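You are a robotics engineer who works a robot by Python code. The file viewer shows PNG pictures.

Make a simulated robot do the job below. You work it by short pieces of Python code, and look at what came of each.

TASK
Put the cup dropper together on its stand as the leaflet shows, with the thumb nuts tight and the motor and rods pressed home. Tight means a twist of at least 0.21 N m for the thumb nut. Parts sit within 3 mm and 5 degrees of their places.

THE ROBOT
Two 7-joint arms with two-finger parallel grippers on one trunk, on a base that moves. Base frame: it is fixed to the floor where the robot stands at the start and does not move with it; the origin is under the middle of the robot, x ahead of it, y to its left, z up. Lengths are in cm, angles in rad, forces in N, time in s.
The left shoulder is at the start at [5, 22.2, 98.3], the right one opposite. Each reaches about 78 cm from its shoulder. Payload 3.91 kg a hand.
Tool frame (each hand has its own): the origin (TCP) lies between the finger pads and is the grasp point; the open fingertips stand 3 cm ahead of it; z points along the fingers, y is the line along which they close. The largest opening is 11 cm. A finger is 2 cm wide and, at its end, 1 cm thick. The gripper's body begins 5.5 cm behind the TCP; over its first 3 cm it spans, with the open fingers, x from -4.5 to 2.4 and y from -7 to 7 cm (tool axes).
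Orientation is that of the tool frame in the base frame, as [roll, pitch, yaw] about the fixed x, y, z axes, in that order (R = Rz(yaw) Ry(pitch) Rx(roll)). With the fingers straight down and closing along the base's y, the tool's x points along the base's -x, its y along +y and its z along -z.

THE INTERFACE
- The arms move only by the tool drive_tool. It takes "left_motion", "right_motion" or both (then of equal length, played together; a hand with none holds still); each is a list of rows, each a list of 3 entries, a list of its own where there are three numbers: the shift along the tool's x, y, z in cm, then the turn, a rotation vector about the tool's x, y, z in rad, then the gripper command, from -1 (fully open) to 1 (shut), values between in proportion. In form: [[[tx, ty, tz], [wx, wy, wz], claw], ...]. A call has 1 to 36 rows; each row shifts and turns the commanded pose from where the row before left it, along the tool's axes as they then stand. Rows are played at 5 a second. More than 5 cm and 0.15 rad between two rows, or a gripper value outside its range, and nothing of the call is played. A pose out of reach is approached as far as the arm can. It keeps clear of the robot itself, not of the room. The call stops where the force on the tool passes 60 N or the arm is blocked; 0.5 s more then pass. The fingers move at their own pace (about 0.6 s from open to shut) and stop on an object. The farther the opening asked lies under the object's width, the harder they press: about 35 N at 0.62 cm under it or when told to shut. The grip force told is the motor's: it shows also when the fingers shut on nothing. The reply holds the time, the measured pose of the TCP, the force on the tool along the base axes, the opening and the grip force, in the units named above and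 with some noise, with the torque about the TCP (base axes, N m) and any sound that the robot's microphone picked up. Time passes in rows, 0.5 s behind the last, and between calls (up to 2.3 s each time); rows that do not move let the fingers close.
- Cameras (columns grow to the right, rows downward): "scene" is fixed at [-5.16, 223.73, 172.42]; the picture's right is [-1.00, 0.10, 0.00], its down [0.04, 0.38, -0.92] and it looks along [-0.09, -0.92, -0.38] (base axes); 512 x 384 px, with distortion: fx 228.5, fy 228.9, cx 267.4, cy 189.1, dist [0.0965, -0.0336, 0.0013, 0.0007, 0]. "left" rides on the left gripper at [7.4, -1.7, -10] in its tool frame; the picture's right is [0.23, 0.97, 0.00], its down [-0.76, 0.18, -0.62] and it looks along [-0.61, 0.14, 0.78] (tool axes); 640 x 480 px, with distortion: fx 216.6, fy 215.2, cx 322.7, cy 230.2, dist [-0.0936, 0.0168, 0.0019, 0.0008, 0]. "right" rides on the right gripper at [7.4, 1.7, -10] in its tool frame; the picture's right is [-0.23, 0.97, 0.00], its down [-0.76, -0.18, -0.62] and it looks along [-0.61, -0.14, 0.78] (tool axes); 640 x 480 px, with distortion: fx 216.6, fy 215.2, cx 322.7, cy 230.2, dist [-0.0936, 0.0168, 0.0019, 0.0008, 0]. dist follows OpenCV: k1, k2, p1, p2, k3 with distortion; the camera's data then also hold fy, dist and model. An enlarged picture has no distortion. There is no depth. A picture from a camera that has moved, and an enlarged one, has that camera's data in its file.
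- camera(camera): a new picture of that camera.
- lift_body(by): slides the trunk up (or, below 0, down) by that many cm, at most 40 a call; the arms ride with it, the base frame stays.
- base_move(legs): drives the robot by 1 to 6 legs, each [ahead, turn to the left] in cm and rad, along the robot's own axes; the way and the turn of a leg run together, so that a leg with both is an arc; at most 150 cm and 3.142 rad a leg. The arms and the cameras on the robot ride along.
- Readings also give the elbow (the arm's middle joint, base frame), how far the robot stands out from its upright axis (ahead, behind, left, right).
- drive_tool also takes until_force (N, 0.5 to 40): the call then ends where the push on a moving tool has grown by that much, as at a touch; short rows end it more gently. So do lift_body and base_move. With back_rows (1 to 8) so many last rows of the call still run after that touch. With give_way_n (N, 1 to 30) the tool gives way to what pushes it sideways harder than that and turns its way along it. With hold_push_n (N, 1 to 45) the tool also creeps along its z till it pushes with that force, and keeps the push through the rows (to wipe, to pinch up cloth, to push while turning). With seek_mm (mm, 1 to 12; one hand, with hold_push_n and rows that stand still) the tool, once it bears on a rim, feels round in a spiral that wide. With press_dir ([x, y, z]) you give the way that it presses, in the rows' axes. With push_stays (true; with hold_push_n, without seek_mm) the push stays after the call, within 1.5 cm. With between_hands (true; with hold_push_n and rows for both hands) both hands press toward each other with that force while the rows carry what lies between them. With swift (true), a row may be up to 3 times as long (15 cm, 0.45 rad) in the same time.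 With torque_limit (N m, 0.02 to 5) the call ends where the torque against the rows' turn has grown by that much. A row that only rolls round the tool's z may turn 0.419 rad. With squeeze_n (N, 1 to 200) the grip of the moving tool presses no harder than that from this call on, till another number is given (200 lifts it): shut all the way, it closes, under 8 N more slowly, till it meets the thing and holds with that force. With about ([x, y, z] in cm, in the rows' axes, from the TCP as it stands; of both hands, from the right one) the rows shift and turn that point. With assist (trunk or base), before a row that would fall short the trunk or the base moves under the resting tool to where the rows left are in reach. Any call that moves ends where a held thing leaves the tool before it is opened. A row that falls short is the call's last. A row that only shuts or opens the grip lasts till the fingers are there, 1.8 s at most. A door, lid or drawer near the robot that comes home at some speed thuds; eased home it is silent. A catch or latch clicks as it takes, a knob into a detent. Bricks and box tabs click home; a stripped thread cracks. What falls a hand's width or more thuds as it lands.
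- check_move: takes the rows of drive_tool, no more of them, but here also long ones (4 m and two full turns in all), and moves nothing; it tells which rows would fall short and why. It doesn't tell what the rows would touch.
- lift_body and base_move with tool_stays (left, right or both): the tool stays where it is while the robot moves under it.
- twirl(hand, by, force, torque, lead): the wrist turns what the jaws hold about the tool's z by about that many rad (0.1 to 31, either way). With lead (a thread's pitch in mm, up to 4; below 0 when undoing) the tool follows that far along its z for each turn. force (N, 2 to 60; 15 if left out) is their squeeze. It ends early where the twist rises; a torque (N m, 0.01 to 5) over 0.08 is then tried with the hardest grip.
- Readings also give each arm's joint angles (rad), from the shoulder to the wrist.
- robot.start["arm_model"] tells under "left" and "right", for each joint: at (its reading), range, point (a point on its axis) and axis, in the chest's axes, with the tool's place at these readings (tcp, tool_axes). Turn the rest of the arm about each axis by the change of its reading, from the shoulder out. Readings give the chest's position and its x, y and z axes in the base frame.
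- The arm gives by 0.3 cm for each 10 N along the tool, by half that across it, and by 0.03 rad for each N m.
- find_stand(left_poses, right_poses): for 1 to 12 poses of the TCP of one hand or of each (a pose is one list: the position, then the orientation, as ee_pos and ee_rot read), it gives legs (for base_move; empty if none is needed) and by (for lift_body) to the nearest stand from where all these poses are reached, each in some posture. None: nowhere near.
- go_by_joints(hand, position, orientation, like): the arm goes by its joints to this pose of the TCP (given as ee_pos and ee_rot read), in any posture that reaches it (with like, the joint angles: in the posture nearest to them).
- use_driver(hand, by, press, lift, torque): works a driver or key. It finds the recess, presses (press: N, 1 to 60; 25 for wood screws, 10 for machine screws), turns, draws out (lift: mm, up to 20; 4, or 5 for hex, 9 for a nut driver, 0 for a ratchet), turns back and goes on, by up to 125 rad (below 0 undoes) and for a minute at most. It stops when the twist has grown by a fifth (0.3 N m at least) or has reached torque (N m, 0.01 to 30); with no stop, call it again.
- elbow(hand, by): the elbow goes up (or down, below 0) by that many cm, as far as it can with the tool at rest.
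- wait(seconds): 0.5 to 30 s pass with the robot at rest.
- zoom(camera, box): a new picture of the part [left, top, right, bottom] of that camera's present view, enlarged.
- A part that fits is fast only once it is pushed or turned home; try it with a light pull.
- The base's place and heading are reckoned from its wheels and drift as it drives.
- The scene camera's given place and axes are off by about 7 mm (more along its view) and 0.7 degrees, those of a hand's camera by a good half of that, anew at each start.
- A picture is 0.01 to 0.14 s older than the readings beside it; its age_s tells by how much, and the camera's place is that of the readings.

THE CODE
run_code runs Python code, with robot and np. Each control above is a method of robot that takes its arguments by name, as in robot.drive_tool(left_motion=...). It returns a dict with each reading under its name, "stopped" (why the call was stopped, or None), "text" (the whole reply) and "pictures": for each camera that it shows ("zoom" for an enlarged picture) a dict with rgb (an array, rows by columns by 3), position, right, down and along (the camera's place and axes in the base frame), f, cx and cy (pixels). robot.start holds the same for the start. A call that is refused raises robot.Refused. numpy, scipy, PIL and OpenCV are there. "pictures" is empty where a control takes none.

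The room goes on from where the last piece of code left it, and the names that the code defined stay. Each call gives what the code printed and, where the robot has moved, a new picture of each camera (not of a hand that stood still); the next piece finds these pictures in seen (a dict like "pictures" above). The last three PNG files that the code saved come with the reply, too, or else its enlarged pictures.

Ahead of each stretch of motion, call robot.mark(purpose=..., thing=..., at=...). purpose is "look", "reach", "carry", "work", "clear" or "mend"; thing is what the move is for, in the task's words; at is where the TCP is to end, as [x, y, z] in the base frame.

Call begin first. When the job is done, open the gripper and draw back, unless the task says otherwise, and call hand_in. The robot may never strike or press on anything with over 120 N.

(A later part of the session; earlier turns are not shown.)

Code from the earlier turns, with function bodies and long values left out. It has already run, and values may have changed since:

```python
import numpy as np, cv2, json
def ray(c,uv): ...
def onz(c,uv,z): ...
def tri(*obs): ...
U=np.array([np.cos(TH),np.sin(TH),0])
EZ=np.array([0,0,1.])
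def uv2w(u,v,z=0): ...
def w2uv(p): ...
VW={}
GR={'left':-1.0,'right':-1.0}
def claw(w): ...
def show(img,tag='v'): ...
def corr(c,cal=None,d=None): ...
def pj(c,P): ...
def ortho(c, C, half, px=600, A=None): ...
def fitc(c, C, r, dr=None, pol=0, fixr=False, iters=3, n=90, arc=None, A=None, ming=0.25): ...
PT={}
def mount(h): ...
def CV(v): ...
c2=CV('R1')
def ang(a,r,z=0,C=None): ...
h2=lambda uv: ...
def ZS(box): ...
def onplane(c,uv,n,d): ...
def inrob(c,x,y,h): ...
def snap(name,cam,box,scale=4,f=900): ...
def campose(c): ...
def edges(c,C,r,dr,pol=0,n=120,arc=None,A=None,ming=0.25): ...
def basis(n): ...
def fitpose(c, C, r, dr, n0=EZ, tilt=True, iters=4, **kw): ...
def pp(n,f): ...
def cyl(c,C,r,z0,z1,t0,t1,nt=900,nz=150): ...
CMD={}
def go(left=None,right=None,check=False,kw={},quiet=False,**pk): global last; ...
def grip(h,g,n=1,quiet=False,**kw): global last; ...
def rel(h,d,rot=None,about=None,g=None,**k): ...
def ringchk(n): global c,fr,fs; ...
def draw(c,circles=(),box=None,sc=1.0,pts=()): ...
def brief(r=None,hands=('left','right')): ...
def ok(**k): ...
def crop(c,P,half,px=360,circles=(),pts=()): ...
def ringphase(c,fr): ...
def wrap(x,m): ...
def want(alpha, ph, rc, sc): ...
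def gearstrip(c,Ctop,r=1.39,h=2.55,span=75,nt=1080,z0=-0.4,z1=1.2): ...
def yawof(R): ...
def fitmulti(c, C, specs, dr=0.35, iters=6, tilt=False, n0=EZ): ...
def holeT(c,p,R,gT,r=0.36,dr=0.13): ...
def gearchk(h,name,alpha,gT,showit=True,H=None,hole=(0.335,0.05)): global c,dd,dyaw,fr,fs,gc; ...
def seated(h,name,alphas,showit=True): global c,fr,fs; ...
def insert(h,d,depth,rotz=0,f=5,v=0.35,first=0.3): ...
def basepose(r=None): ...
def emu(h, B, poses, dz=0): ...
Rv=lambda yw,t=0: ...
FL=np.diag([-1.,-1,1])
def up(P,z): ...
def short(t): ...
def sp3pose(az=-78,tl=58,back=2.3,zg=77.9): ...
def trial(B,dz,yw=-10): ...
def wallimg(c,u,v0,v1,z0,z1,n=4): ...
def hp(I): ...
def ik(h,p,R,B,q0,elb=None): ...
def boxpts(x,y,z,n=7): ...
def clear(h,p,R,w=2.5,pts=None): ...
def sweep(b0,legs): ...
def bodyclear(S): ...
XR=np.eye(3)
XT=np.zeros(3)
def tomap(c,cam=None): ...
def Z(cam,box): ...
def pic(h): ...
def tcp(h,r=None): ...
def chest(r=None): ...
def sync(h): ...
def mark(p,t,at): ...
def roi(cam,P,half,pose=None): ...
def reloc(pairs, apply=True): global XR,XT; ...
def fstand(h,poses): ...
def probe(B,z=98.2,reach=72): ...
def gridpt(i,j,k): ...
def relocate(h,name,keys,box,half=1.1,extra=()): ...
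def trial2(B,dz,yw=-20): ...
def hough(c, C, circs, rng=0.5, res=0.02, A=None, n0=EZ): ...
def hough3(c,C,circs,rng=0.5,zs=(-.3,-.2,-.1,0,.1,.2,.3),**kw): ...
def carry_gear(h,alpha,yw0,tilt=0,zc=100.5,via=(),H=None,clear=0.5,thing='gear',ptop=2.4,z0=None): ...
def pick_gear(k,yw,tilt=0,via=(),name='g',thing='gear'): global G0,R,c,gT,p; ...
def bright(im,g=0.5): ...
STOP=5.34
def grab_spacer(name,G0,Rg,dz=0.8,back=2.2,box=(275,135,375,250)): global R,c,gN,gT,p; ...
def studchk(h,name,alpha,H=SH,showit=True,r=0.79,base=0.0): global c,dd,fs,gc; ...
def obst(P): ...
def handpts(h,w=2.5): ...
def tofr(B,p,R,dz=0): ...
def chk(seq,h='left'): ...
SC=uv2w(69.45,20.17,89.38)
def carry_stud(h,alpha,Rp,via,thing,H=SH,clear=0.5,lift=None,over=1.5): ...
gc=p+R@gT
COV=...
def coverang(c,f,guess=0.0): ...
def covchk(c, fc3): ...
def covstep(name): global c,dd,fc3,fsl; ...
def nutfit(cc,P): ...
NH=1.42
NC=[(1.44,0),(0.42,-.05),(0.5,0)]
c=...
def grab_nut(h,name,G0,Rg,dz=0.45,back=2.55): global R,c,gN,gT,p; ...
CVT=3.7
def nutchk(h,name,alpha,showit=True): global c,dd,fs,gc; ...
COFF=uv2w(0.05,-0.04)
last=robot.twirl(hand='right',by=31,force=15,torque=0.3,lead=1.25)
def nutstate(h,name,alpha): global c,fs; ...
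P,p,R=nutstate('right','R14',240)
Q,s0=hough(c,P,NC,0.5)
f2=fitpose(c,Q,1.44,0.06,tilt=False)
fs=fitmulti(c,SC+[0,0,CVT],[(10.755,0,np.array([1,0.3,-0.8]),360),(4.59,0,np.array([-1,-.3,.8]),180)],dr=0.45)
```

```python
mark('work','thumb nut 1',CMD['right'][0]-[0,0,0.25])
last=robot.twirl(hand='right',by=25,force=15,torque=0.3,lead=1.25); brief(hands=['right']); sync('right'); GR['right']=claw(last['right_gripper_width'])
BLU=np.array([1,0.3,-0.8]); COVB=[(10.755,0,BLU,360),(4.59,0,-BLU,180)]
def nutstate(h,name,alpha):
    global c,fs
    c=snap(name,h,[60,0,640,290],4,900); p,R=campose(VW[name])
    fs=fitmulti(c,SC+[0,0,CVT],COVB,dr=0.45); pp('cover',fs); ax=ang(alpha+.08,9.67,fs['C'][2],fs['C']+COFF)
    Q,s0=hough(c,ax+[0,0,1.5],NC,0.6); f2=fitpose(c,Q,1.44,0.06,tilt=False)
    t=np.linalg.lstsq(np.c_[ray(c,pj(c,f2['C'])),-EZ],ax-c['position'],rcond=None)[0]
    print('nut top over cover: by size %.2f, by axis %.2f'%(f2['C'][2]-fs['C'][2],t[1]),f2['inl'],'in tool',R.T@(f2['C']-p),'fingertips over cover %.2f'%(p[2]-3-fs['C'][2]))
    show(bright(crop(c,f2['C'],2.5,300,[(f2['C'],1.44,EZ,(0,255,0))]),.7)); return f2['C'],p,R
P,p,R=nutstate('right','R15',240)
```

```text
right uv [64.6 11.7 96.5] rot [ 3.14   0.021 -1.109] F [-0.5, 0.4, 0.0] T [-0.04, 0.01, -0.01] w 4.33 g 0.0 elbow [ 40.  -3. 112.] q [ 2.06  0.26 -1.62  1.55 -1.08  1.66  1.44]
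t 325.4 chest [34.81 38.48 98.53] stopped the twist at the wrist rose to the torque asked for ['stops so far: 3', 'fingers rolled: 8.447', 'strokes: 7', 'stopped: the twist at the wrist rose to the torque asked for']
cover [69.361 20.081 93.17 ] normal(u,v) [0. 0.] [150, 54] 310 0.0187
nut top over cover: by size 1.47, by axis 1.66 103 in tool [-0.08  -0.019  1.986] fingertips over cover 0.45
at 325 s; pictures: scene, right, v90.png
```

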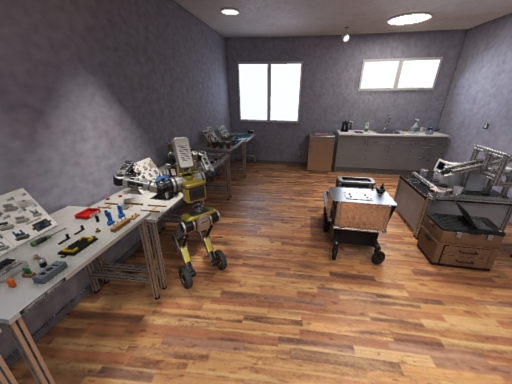

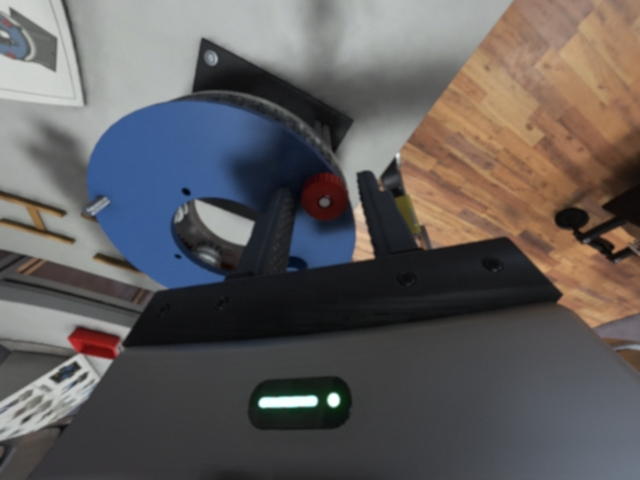

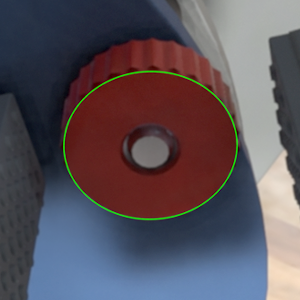

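```python
sync('left'); Rg=Rv(-12,13); G0=PT['n2'].copy(); pg=G0-[0,0,0.42]-2.55*Rg[:,2]
wr=[(up(CMD['right'][0],101.5),None,None),(uv2w(60,-3,104),Rv(150),None)]; wl=[(pg-7*Rg[:,2]-2*U,Rg,claw(4.4)),(pg-3.2*Rg[:,2],Rg,None)]
q,e,pts=ik('left',pg,Rg,basepose(),np.array([1.74,0.9,-1.94,0.73,-1.46,1.2,-2.6])); print(round(e,2),q.round(2),clear('left',pg,Rg,4.4,pts))
if ok(left=wl+[(pg,Rg,None)],right=wr,rnd=3):
    mark('reach','thumb nut 2',pg); go(left=wl,right=wr,rnd=3)
    c=snap('L57','left',roi('left',G0,3.5),6,1300); p,R=campose(VW['L57'])
    G1,s0=hough(c,G0,NC,0.7); print(w2uv(G1),s0)
    if np.linalg.norm(G1-G0)<0.5:
        grab_nut('left','L58',G1,Rg,dz=0.42)
        if carry_stud('left',120,Rv(-50,13),[(uv2w(98,33,90),Rg,None),(uv2w(80,29,100),Rv(-35,13),None)],'thumb nut 2',H=NH,lift=83):
            p,R=nutchk('left','L59',120)
```

```text
0.0 [ 1.67  0.64 -1.91  0.64 -1.4   1.27 -2.66] {'wall': (8.6, 'body'), 'table': (0.4, 'finger'), 'board': (4.2, 'body'), 'prop': (10.8, 'body'), 'forearm': {'wall': 12.7, 'table': 17.8, 'board': 4.6, 'prop': 13.0}}
left uv [109.64  31.04  82.65] rot [3.14  0.224 2.671] F [-0.2, 0.9, 0.2] T [0.0, 0.02, -0.01] w 4.35 g 0.1 elbow [ 83.  49. 101.] q [ 1.7   0.68 -1.79  0.71 -1.51  1.36 -2.62]
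right uv [ 60.03  -2.87 103.98] rot [ 3.139  0.    -0.786] F [-0.7, -0.4, 0.2] T [0.01, -0.03, -0.01] w 4.33 g 0.0 elbow [ 32.  -6. 114.] q [ 2.19  0.51 -1.69  1.36 -1.08  1.86  0.7 ]
t 327.2 chest [34.81 38.48 98.51] stopped None ['stops so far: 3']
[110.89  30.71  77.4 ] 2.730768854912116
left uv [110.35  31.03  79.46] rot [3.14  0.226 2.671] F [-1.3, -0.4, -0.9] T [0.0, -0.01, 0.01] w 2.72 g 34.8 elbow [ 83.  48. 100.] q [ 1.63  0.64 -1.79  0.62 -1.5   1.3  -2.66]
t 328.9 chest [34.81 38.48 98.51] stopped None ['stops so far: 3']
top in tool [-0.169  0.018  2.123] 2.42 by size [-0.045 -0.006  1.962] 69 z readings 79.43 79.46
left uv [64.16 28.98 98.44] rot [3.138 0.228 2.008] F [0.8, 0.2, -0.1] T [0.01, -0.01, 0.04] w 2.72 g 34.9 elbow [ 79.  55. 114.] q [ 2.27  0.76 -1.51  2.28 -1.05  1.6  -1.76]
t 332.6 chest [34.85 38.46 98.65] stopped None ['stops so far: 3']
cover [69.435 20.019 93.052] normal(u,v) [0. 0.] [70, 94] 185 0.0115
foot to stud top [ 0.15 -0.08 -0.35] nut top over cover 3.41 tilt [-0.005  0.002]
at 333 s; pictures: scene, right, left, v91.png, v92.png
```

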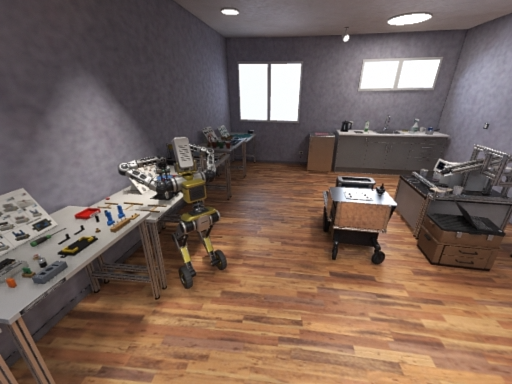

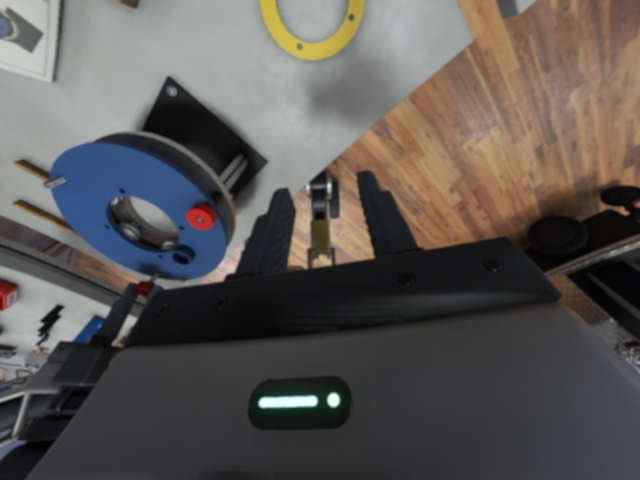

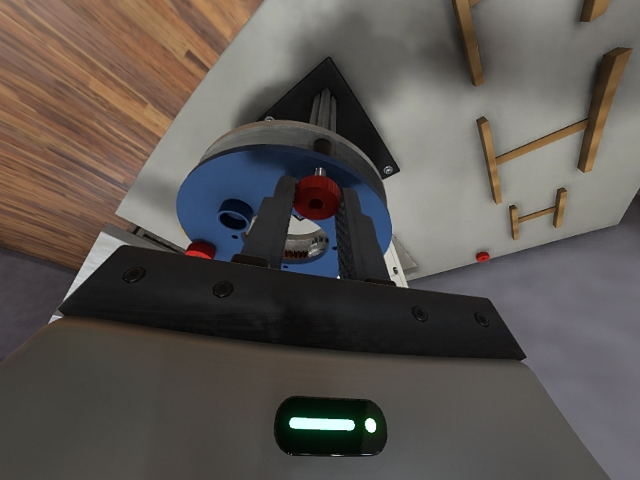

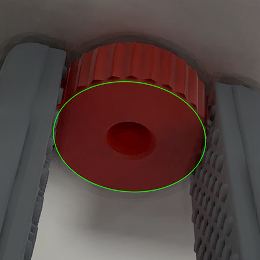

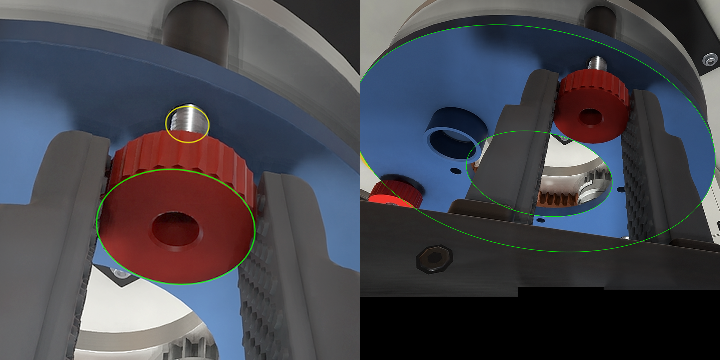

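```python
insert('left',dd*0.7,1.55,0,first=0.15,v=0.2,f=4)
p,R=nutchk('left','L60',120,False)
hgt=gc[2]-fs['C'][2]
if hgt<2.3:
    grip('left',claw(4.0),quiet=True)
    top=ang(120.08,9.67,fs['C'][2]+2.0,fs['C']+COFF); Ru=Rv(-50); off=CMD['left'][0]-p
    go(left=[(top+[0,0,2.0]+off,Ru,None)],w=0.09)
    P,p,R=nutstate('left','L61',120); print('tool z',w2uv(R[:,2]))
else: show(crop(c,gc,3,300))
```

```text
left uv [64.32 28.85 98.11] rot [3.138 0.226 2.008] F [-0.7, 2.2, -1.8] T [0.11, 0.03, -0.02] w 2.72 g 34.5 elbow [ 79.  55. 113.] q [ 2.26  0.76 -1.51  2.28 -1.06  1.6  -1.76]
t 334.0 chest [34.85 38.46 98.65] stopped stopped in row 5 (left hand): the force on the tool changed by as much as was asked; the commanded pose now lies on the row's line, as far along as the tool got ['stops so far: 3', "stopped in row 5 (left hand): the force on the tool changed by as much as was asked; the commanded pose now lies on the row's line, as far along as the tool got"]
cover [69.496 19.964 92.96 ] normal(u,v) [0. 0.] [70, 95] 184 0.0127
foot to stud top [-0.01 -0.02 -0.02] nut top over cover 3.08 tilt [-0.003 -0.001]
at 334 s; pictures: scene, left, v93.png
```

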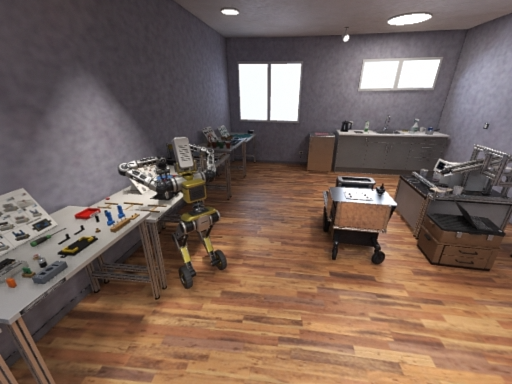

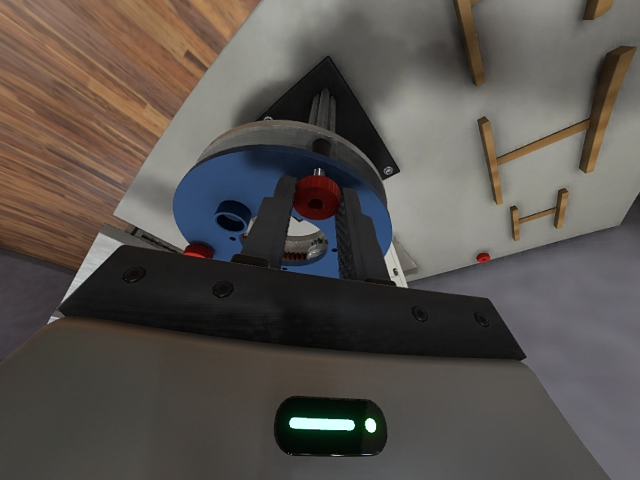

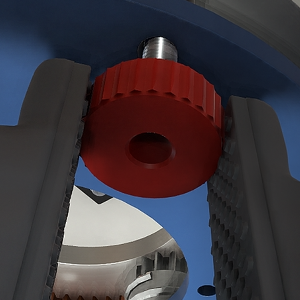

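```python
gT=np.array([-0.16,0.01,2.11])
insert('left',uv2w(-0.035,0.06),1.2,0,first=0.03,v=0.2,f=7)
p,R=nutchk('left','L61',120,False)
hgt=gc[2]-fs['C'][2]
if hgt<2.3:
    grip('left',claw(4.0),quiet=True)
    top=ang(120.08,9.67,fs['C'][2]+2.0,fs['C']+COFF); Ru=Rv(-50); off=CMD['left'][0]-p
    go(left=[(top+[0,0,2.0]+off,Ru,None)],w=0.09)
    P,p,R=nutstate('left','L62',120); print('tool z',w2uv(R[:,2]))
else: show(crop(c,gc,3,300))
```

```text
left uv [64.27 29.03 97.08] rot [3.14  0.228 2.008] F [0.5, -0.6, 2.6] T [0.01, 0.02, -0.03] w 2.72 g 34.9 elbow [ 79.  54. 113.] q [ 2.24  0.77 -1.52  2.31 -1.09  1.58 -1.75]
t 335.8 chest [34.84 38.45 98.66] stopped None ['stops so far: 3']
cover [69.377 20.142 92.985] normal(u,v) [0. 0.] [57, 107] 187 0.011
foot to stud top [-0.02 -0.05  1.03] nut top over cover 2.03 tilt [-0.003  0.003]
left uv [64.7  28.34 96.88] rot [-3.137 -0.002  2.009] F [0.9, 0.6, 0.1] T [-0.03, -0.01, 0.04] w 4.01 g 0.0 elbow [ 79.  53. 112.] q [ 2.16  0.72 -1.54  2.14 -0.96  1.66 -1.84]
t 337.7 chest [34.87 38.45 98.65] stopped None ['stops so far: 3']
cover [69.3   20.124 92.978] normal(u,v) [0. 0.] [118, 39] 175 0.005
nut top over cover: by size 1.97, by axis 1.99 103 in tool [0.131 0.042 1.856] fingertips over cover 0.83
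tool z [-0.007 -0.003 -1.   ]
at 338 s; pictures: scene, left, v94.png
```

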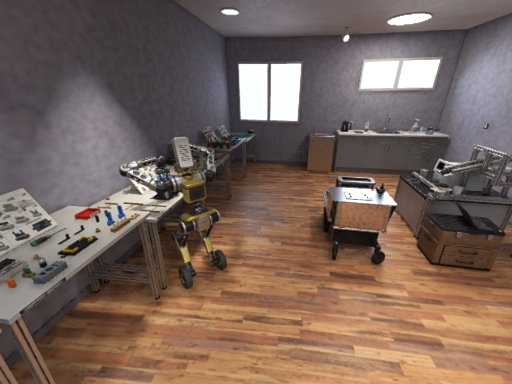

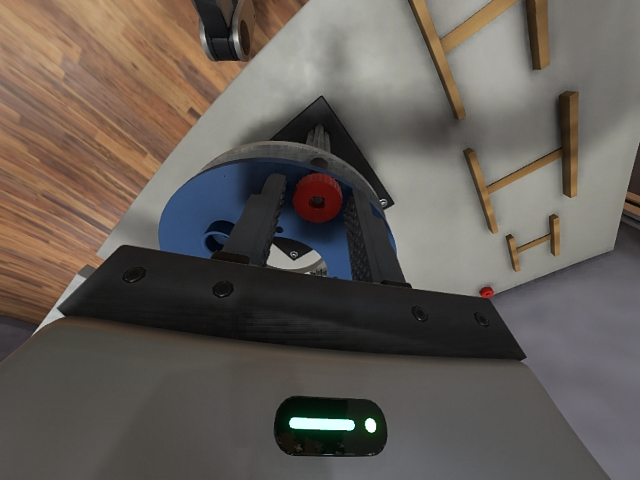

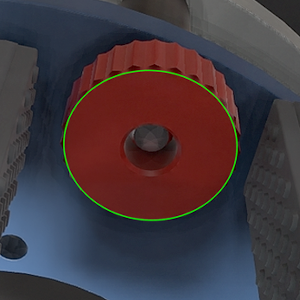

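```python
def centre(h,P,p,R,zt=2.0,gain=0.75):
    t=R.T@(P-p); tiltfix=np.cross(R[:,2],-EZ)
    rel(h,gain*(R@np.r_[t[:2],0])+[0,0,zt-t[2]],rot=tiltfix,about=CMD[h][0]+CMD[h][1]@t,quiet=True)
def tw(h,by,thing,torque=0.3):
    global last
    mark('work',thing,CMD[h][0]-[0,0,0.3])
    last=robot.twirl(hand=h,by=by,force=15,torque=torque,lead=1.25); brief(hands=[h]); sync(h); GR[h]=claw(last[h+'_gripper_width'])
centre('left',P,p,R)
tw('left',31,'thumb nut 2')
P,p,R=nutstate('left','L63',120)
```

```text
left uv [64.6  28.55 96.69] rot [3.138 0.006 1.128] F [-0.4, 0.6, 0.2] T [0.0, -0.01, 0.01] w 4.38 g 0.1 elbow [ 82.  47. 103.] q [ 1.7   0.61 -1.02  2.15 -1.11  2.01 -2.51]
t 405.6 chest [34.79 38.44 98.3 ] stopped None ['stops so far: 3', 'fingers rolled: 19.722', 'strokes: 7']
cover [69.359 20.111 92.981] normal(u,v) [0. 0.] [134, 65] 226 0.006
nut top over cover: by size 1.59, by axis 1.59 105 in tool [-0.095  0.014  2.08 ] fingertips over cover 0.67
at 406 s; pictures: scene, left, v95.png
```

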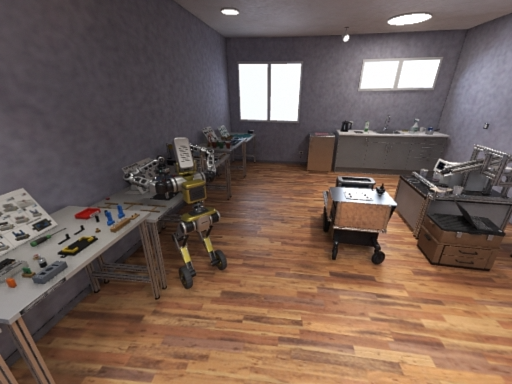

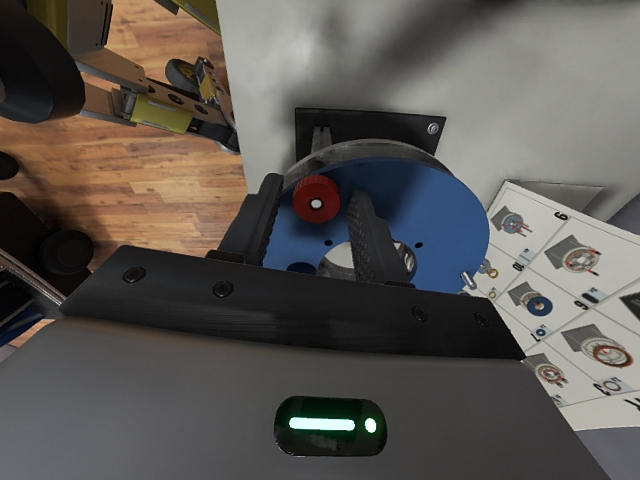

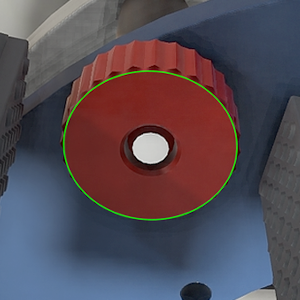

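```python
tw('left',20,'thumb nut 2')
P,p,R=nutstate('left','L64',120)
```

```text
left uv [64.55 28.57 96.5 ] rot [-3.137  0.002 -2.352] F [-0.1, -1.0, 0.3] T [-0.02, 0.0, -0.02] w 4.27 g 0.1 elbow [ 81.  50. 107.] q [ 1.92  0.68 -1.28  2.15 -1.04  1.83  0.19]
t 447.6 chest [34.79 38.44 98.3 ] stopped the twist at the wrist rose to the torque asked for ['stops so far: 3', 'fingers rolled: 6.545', 'strokes: 5', 'stopped: the twist at the wrist rose to the torque asked for']
cover [69.345 20.256 93.045] normal(u,v) [0. 0.] [137, 83] 267 0.0073
nut top over cover: by size 1.47, by axis 1.72 59 in tool [-0.096  0.005  2.005] fingertips over cover 0.48
at 448 s; pictures: scene, left, v96.png
```

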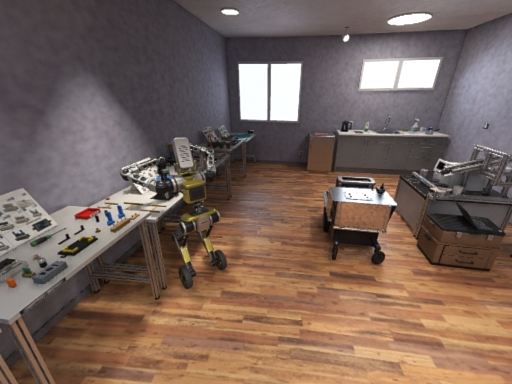

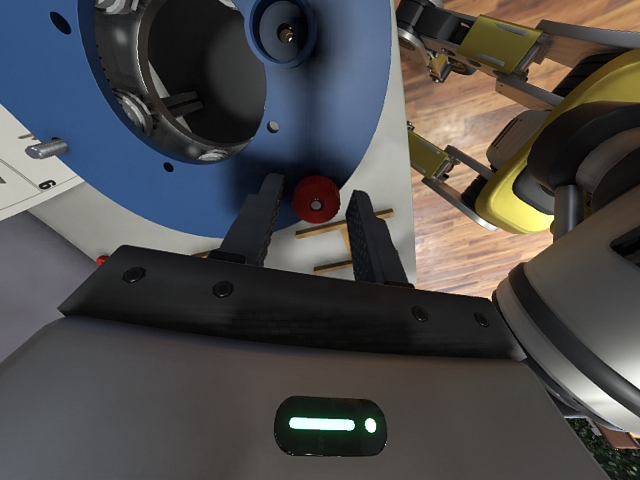

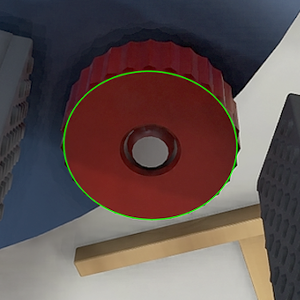

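```python
cSock=c
Rg=Rv(-10,25)@FL; G0=PT['n3'].copy(); pg=G0-[0,0,0.42]-2.55*Rg[:,2]
q,e,pts=ik('left',pg,Rg,basepose(),np.array([1.7,0.8,-1.8,0.7,-1.46,1.1,0.5])); print(round(e,2),q.round(2),clear('left',pg,Rg,4.4,pts))
wl=[(up(CMD['left'][0],100.3),None,None),(uv2w(80,30,99),Rv(-70,10)@FL,None),(uv2w(104,38,89),Rg,None),(pg-3.2*Rg[:,2],Rg,None)]
if ok(left=wl+[(pg,Rg,None)],rnd=3):
    mark('reach','thumb nut 3',pg); go(left=wl,rnd=3)
    c=snap('L65','left',roi('left',G0,3.5),6,1300); p,R=campose(VW['L65'])
    G1,s0=hough(c,G0,NC,0.7); print(w2uv(G1),s0)
    if np.linalg.norm(G1-G0)<0.5:
        grab_nut('left','L66',G1,Rg,dz=0.40)
        if carry_stud('left',0,Rv(-45,25)@FL,[(uv2w(104,37,88),Rg,None),(uv2w(89,30,99),Rv(-35,25)@FL,None)],'thumb nut 3',H=NH,lift=82):
            p,R=nutchk('left','L67',0)
```

```text
0.0 [ 1.65  0.84 -1.87  0.72 -1.54  1.06  0.45] {'wall': (1.3, 'cam'), 'table': (0.2, 'finger'), 'board': (12.9, 'body'), 'prop': (19.5, 'body'), 'forearm': {'wall': 11.0, 'table': 16.4, 'board': 13.0, 'prop': 21.4}}
left uv [114.56  39.39  82.24] rot [-3.141 -0.436 -0.434] F [-0.5, -0.8, -0.4] T [0.02, -0.01, 0.03] w 4.27 g 0.1 elbow [ 83.  56. 100.] q [ 1.62  0.92 -1.63  0.86 -1.74  1.19  0.51]
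t 452.3 chest [34.87 38.49 98.49] stopped None ['stops so far: 3']
[116.7   38.75  77.4 ] 2.3132069231714154
left uv [115.67  38.75  79.45] rot [-3.14  -0.438 -0.431] F [0.2, 0.1, 0.0] T [0.01, -0.01, 0.03] w 2.72 g 35.8 elbow [83. 54. 98.] q [ 1.56  0.84 -1.62  0.72 -1.72  1.12  0.46]
t 454.1 chest [34.87 38.48 98.49] stopped None ['stops so far: 3']
top in tool [0.127 0.003 2.316] 1.79 by size [ 0.152 -0.002  2.247] 63 z readings 79.44 79.45
left uv [78.49 20.98 98.73] rot [ 3.14  -0.439 -1.04 ] F [0.0, 0.0, 0.3] T [0.01, 0.03, -0.02] w 2.72 g 35.1 elbow [ 81.  53. 108.] q [ 2.02  0.77 -1.5   1.93 -1.52  1.61  1.1 ]
t 457.6 chest [34.87 38.48 98.44] stopped None ['stops so far: 3']
cover [69.423 20.165 93.018] normal(u,v) [0. 0.] [42, 72] 122 0.0086
foot to stud top [-0.18 -0.07 -0.66] nut top over cover 3.72 tilt [0.002 0.006]
at 458 s; pictures: scene, left, v97.png, v98.png
```

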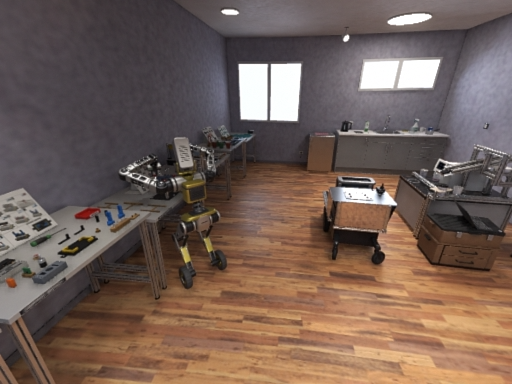

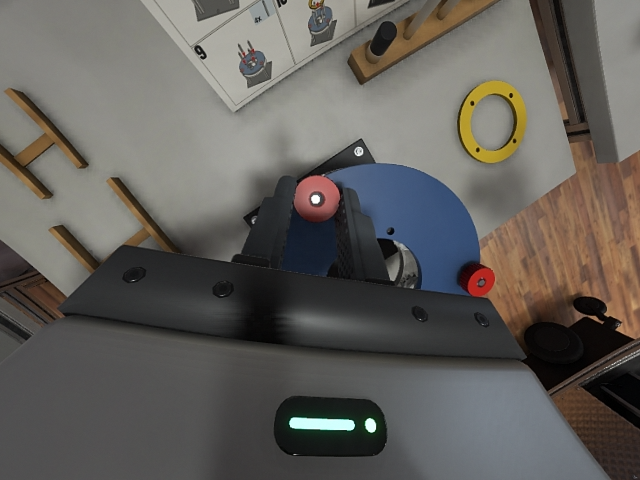

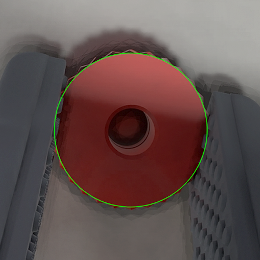

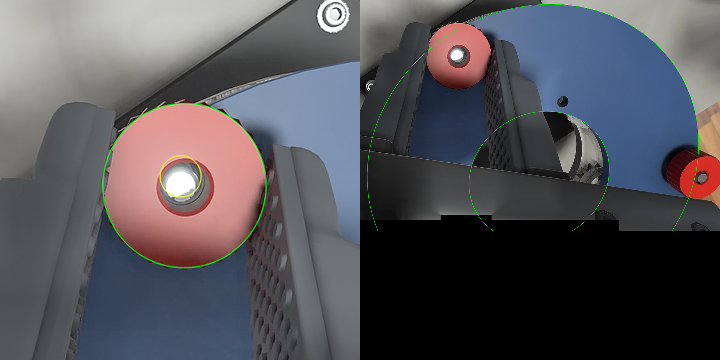

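```python
top=ang(0.08,9.67,fs['C'][2]-CVT+STOP,fs['C']+COFF); Q,s0=hough(c,top,[(0.29,0)],0.2,0.01); print('stud seen - model',w2uv(Q-top).round(2),round(s0,2))
insert('left',dd*0.8,1.85,0,first=0.3,v=0.22,f=7)
p,R=nutchk('left','L68',0,False)
hgt=gc[2]-fs['C'][2]
if hgt<2.3:
    grip('left',claw(4.0),quiet=True)
    top=ang(0.08,9.67,fs['C'][2]+2.0,fs['C']+COFF); Ru=Rv(-45)@FL; off=CMD['left'][0]-p
    go(left=[(top+[0,0,2.05]+off,Ru,None)],w=0.11)
    P,p,R=nutstate('left','L69',0); print('tool z',w2uv(R[:,2]))
else: show(crop(c,gc,3,300))
```

```text
stud seen - model [0.02 0.12 0.  ] 1.46
left uv [78.34 20.96 97.05] rot [-3.14  -0.437 -1.038] F [0.8, 1.7, 4.0] T [0.15, 0.01, 0.03] w 2.72 g 34.8 elbow [ 81.  53. 108.] q [ 1.99  0.77 -1.52  1.96 -1.55  1.59  1.12]
t 459.6 chest [34.85 38.52 98.45] stopped None ['stops so far: 3']
cover [69.42  20.049 93.047] normal(u,v) [0. 0.] [38, 72] 118 0.0074
foot to stud top [ 0.01 -0.13  1.02] nut top over cover 2.04 tilt [0.003 0.001]
left uv [79.14 19.95 96.84] rot [-3.14   0.006 -1.046] F [-0.1, -0.1, -0.3] T [0.01, -0.04, 0.02] w 4.0 g 0.1 elbow [ 81.  47. 108.] q [ 1.94  0.58 -1.52  1.53 -1.26  1.83  0.92]
t 462.3 chest [34.87 38.48 98.44] stopped None ['stops so far: 3']
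cover [69.353 20.213 93.145] normal(u,v) [0. 0.] [120, 68] 219 0.0062
nut top over cover: by size 1.99, by axis 2.21 84 in tool [-0.231 -0.241  1.825] fingertips over cover 0.81
tool z [-0.003  0.002 -1.   ]
at 462 s; pictures: scene, left, v99.png
```

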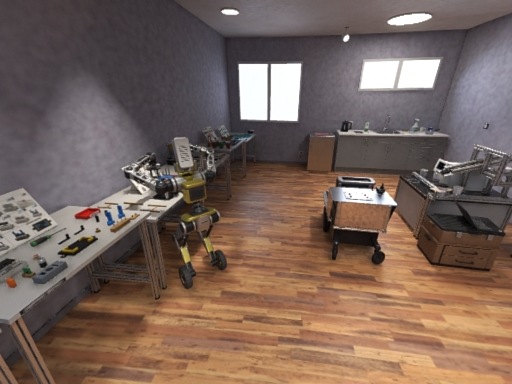

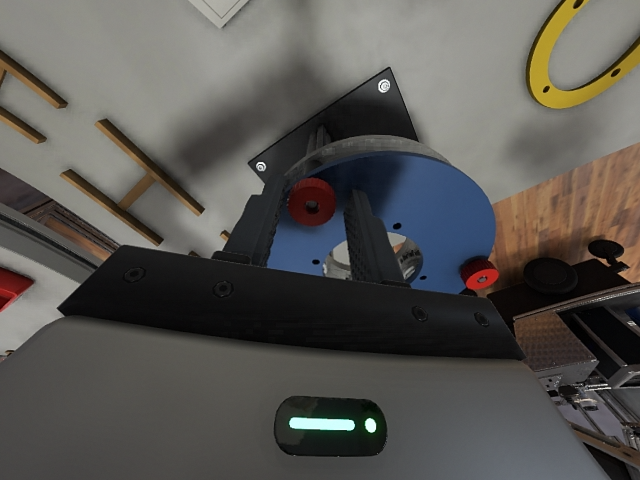

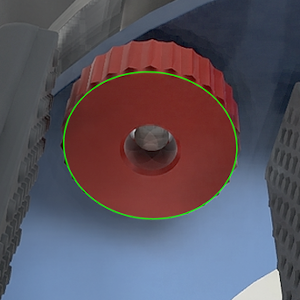

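```python
centre('left',P,p,R,gain=0.8)
P,p,R=nutstate('left','L70',0)
if np.linalg.norm((R.T@(P-p))[:2])<0.16:
    tw('left',31,'thumb nut 3')
    P,p,R=nutstate('left','L71',0)
```

```text
cover [69.356 20.115 92.974] normal(u,v) [0. 0.] [132, 68] 242 0.0083
nut top over cover: by size 1.98, by axis 2.22 88 in tool [-0.12  -0.023  2.026] fingertips over cover 1.01
left uv [79.19 20.19 96.58] rot [-3.129  0.006  1.75 ] F [-0.1, -0.1, -0.3] T [0.01, -0.01, 0.01] w 4.18 g 0.0 elbow [ 82.  46. 103.] q [ 1.71  0.56 -1.2   1.55 -1.44  2.01 -2.53]
t 521.3 chest [34.74 38.53 98.56] stopped None ['stops so far: 3', 'fingers rolled: 19.199', 'strokes: 7']
cover [69.367 20.058 92.975] normal(u,v) [0. 0.] [130, 88] 280 0.0085
nut top over cover: by size 1.95, by axis 1.49 42 in tool [ 0.242 -0.058  1.568] fingertips over cover 0.52
at 521 s; pictures: scene, left, v100.png, v101.png
```

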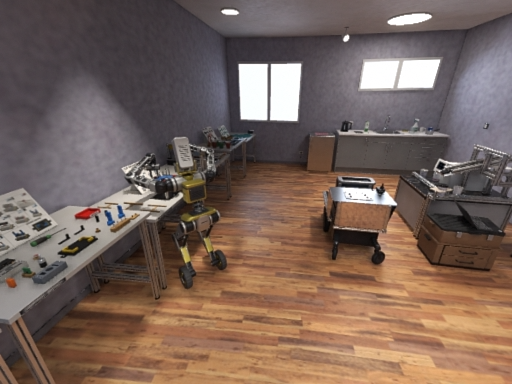

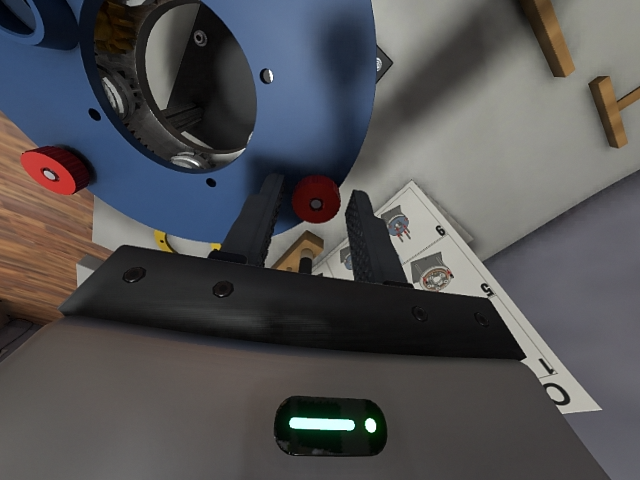

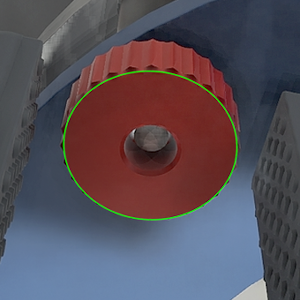

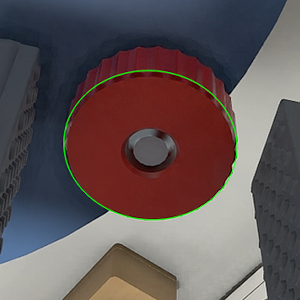

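```python
tw('left',20,'thumb nut 3')
P,p,R=nutstate('left','L72',0)
```

```text
left uv [79.14 20.26 96.21] rot [-3.137 -0.004  2.246] F [0.4, 0.3, 0.6] T [-0.01, 0.01, 0.0] w 4.27 g 0.0 elbow [ 82.  46. 102.] q [ 1.69  0.56 -1.17  1.56 -1.46  2.03 -2.03]
t 562.7 chest [34.74 38.53 98.56] stopped the twist at the wrist rose to the torque asked for ['stops so far: 3', 'fingers rolled: 5.585', 'strokes: 5', 'stopped: the twist at the wrist rose to the torque asked for']
cover [69.324 20.126 93.05 ] normal(u,v) [0. 0.] [142, 62] 241 0.0048
nut top over cover: by size 1.79, by axis 1.45 50 in tool [ 0.124 -0.041  1.49 ] fingertips over cover 0.28
at 563 s; pictures: scene, left, v102.png
```

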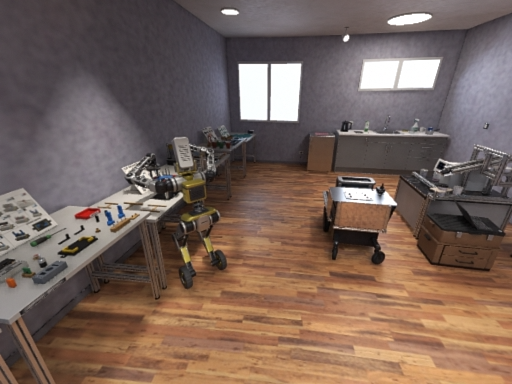

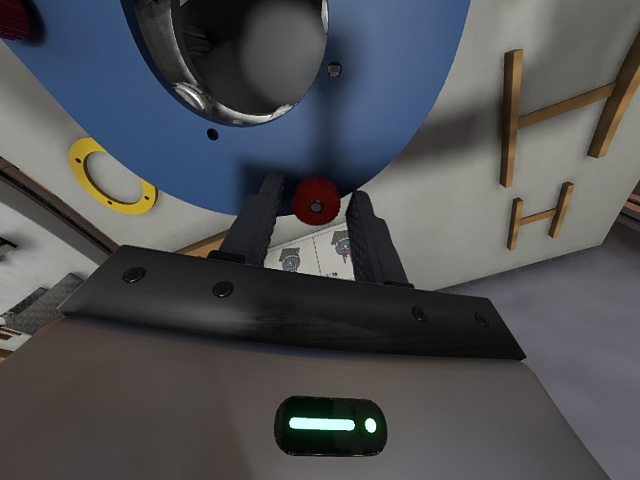

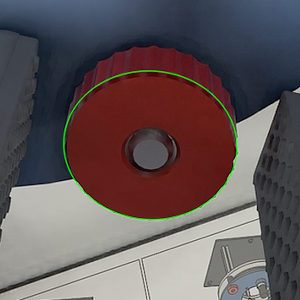

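```python
mark('clear','thumb nut 3',CMD['left'][0]+[0,0,13])
last=robot.lift_body(by=13); brief()
b0=basepose(); legs=[[-3.0,-0.15],[0.0,float(-1.48-b0[2]+0.15)],[17.0,0.0],[0.0,0.9],[3.0,0.58]]; S=sweep(b0,legs)
print(b0,S[-1],'corner',(S[:,0]+10.25*np.cos(S[:,2])-15.4*np.sin(S[:,2])).max())
if not last['stopped'] and (S[:,0]+10.25*np.cos(S[:,2])-15.4*np.sin(S[:,2])).max()<53.0:
    mark('reach','motor',uv2w(83,8,117))
    last=robot.base_move(legs=legs); brief(); print(basepose())
CMD.clear()
```

```text
left uv [ 79.16  20.36 109.29] rot [-3.137 -0.004  2.246] F [0.5, 0.1, -0.4] T [-0.01, 0.02, -0.06] w 4.27 g 0.0 elbow [ 82.  45. 115.] q [ 1.69  0.56 -1.18  1.56 -1.46  2.02 -2.03]
right uv [ 60.06  -2.94 116.86] rot [ 3.139  0.    -0.787] F [-0.5, -0.7, 1.2] T [-0.01, 0.02, 0.02] w 4.33 g 0.1 elbow [ 32.  -6. 127.] q [ 2.18  0.51 -1.69  1.36 -1.08  1.86  0.71]
t 564.9 chest [ 34.66  38.52 111.49] stopped None ['stops so far: 3']
[ 34.582  38.166  -0.701 111.49 ] [36.82 22.49  0.  ] corner 52.484379737870555
left uv [ 82.53  37.71 109.24] rot [-3.137 -0.006  2.95 ] F [0.3, -0.1, 0.0] T [-0.03, -0.04, 0.0] w 4.27 g 0.0 elbow [ 68.  59. 115.] q [ 1.69  0.56 -1.17  1.56 -1.46  2.03 -2.03]
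right uv [ 82.92   7.8  117.02] rot [ 3.14   0.    -0.081] F [0.4, -0.8, 0.1] T [0.03, -0.01, 0.04] w 4.33 g 0.1 elbow [ 64. -13. 127.] q [ 2.18  0.51 -1.69  1.36 -1.08  1.86  0.71]
t 572.8 chest [ 36.9   22.75 111.67] stopped None ['stops so far: 3']
[ 37.065  22.433   0.004 111.67 ]
at 573 s; pictures: scene, right, left
```

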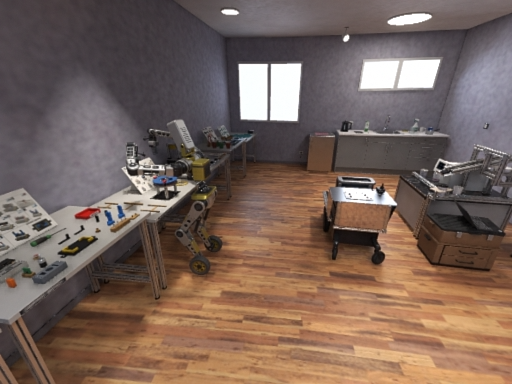

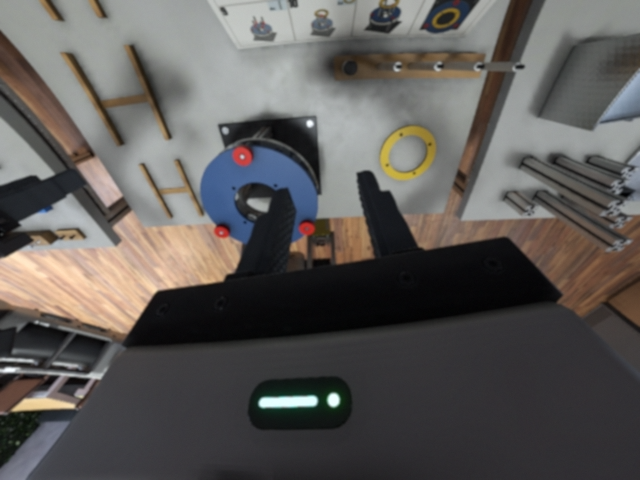

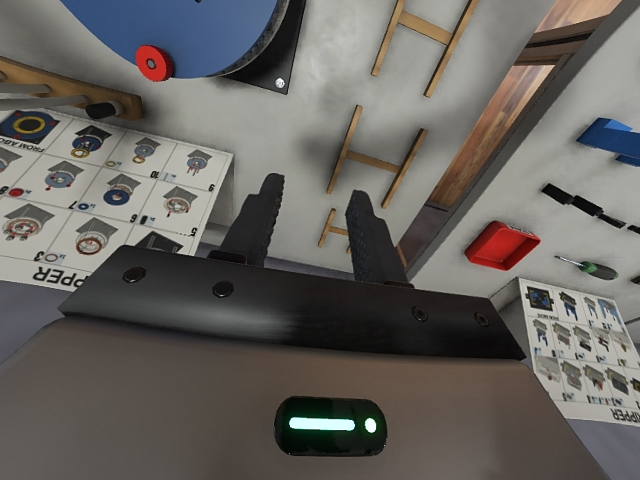

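```python
EP=5
import inspect
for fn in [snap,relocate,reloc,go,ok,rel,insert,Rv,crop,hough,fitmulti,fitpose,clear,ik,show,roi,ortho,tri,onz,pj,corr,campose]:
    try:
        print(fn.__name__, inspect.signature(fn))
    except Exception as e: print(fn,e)
print(PT)
print(XR,XT)
brief()
c=snap('R70','right')
c2=snap('L70','left')
show(c); show(c2)
```

```text
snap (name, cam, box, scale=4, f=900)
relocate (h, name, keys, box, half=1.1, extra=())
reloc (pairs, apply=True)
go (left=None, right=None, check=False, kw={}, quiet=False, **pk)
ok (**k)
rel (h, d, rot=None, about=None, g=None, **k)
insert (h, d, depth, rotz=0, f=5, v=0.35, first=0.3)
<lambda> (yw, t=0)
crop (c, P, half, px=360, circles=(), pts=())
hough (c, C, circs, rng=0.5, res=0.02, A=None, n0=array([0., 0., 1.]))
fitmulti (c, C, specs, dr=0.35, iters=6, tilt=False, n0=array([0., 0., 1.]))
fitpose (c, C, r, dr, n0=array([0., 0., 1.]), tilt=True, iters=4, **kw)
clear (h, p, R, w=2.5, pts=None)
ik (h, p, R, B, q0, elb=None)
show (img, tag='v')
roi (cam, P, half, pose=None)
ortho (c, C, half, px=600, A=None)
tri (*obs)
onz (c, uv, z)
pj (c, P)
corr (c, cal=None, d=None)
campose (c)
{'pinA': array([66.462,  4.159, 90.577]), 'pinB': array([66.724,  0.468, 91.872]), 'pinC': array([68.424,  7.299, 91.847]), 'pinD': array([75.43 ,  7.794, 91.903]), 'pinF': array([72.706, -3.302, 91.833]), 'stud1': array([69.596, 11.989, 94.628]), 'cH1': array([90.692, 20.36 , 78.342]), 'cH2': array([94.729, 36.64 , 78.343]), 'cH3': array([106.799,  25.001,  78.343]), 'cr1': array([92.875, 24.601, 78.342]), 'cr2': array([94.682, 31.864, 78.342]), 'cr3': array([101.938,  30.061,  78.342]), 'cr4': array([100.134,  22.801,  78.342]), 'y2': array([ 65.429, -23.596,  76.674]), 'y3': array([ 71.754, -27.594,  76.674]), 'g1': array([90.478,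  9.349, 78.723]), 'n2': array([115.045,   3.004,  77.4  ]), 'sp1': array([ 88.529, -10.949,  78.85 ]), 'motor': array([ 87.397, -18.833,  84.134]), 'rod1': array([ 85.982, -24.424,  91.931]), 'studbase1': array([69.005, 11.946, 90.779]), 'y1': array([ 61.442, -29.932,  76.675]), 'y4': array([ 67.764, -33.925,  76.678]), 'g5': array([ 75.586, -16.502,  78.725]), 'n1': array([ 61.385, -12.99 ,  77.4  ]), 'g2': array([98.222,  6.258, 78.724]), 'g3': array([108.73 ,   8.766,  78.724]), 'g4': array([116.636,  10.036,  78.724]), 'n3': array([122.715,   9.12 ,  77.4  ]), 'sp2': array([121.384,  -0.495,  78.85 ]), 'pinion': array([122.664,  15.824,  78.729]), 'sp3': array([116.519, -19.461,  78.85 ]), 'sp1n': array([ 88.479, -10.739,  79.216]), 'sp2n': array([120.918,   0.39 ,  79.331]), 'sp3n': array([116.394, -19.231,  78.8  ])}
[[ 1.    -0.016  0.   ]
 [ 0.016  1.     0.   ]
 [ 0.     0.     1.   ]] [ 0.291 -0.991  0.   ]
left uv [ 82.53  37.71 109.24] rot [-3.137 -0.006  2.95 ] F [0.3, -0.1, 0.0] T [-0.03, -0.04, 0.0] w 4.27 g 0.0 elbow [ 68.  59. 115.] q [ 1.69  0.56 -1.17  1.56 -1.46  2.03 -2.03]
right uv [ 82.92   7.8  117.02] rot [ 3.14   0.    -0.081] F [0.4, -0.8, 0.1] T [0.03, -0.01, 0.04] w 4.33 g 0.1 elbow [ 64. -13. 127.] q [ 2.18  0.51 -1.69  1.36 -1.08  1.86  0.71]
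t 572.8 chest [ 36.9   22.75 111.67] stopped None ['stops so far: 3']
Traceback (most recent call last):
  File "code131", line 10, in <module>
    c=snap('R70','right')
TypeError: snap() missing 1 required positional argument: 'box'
at 573 s; pictures: none, as the robot has not moved
```

```python
r=robot.camera(camera='right'); 
from PIL import Image
Image.fromarray(r['pictures']['right']['rgb']).resize((1280,960),Image.BICUBIC).save('fullR.png')
r=robot.camera(camera='left'); 
Image.fromarray(r['pictures']['left']['rgb']).resize((1280,960),Image.BICUBIC).save('fullL.png')
```

```text
at 573 s; pictures: fullR.png, fullL.png
```

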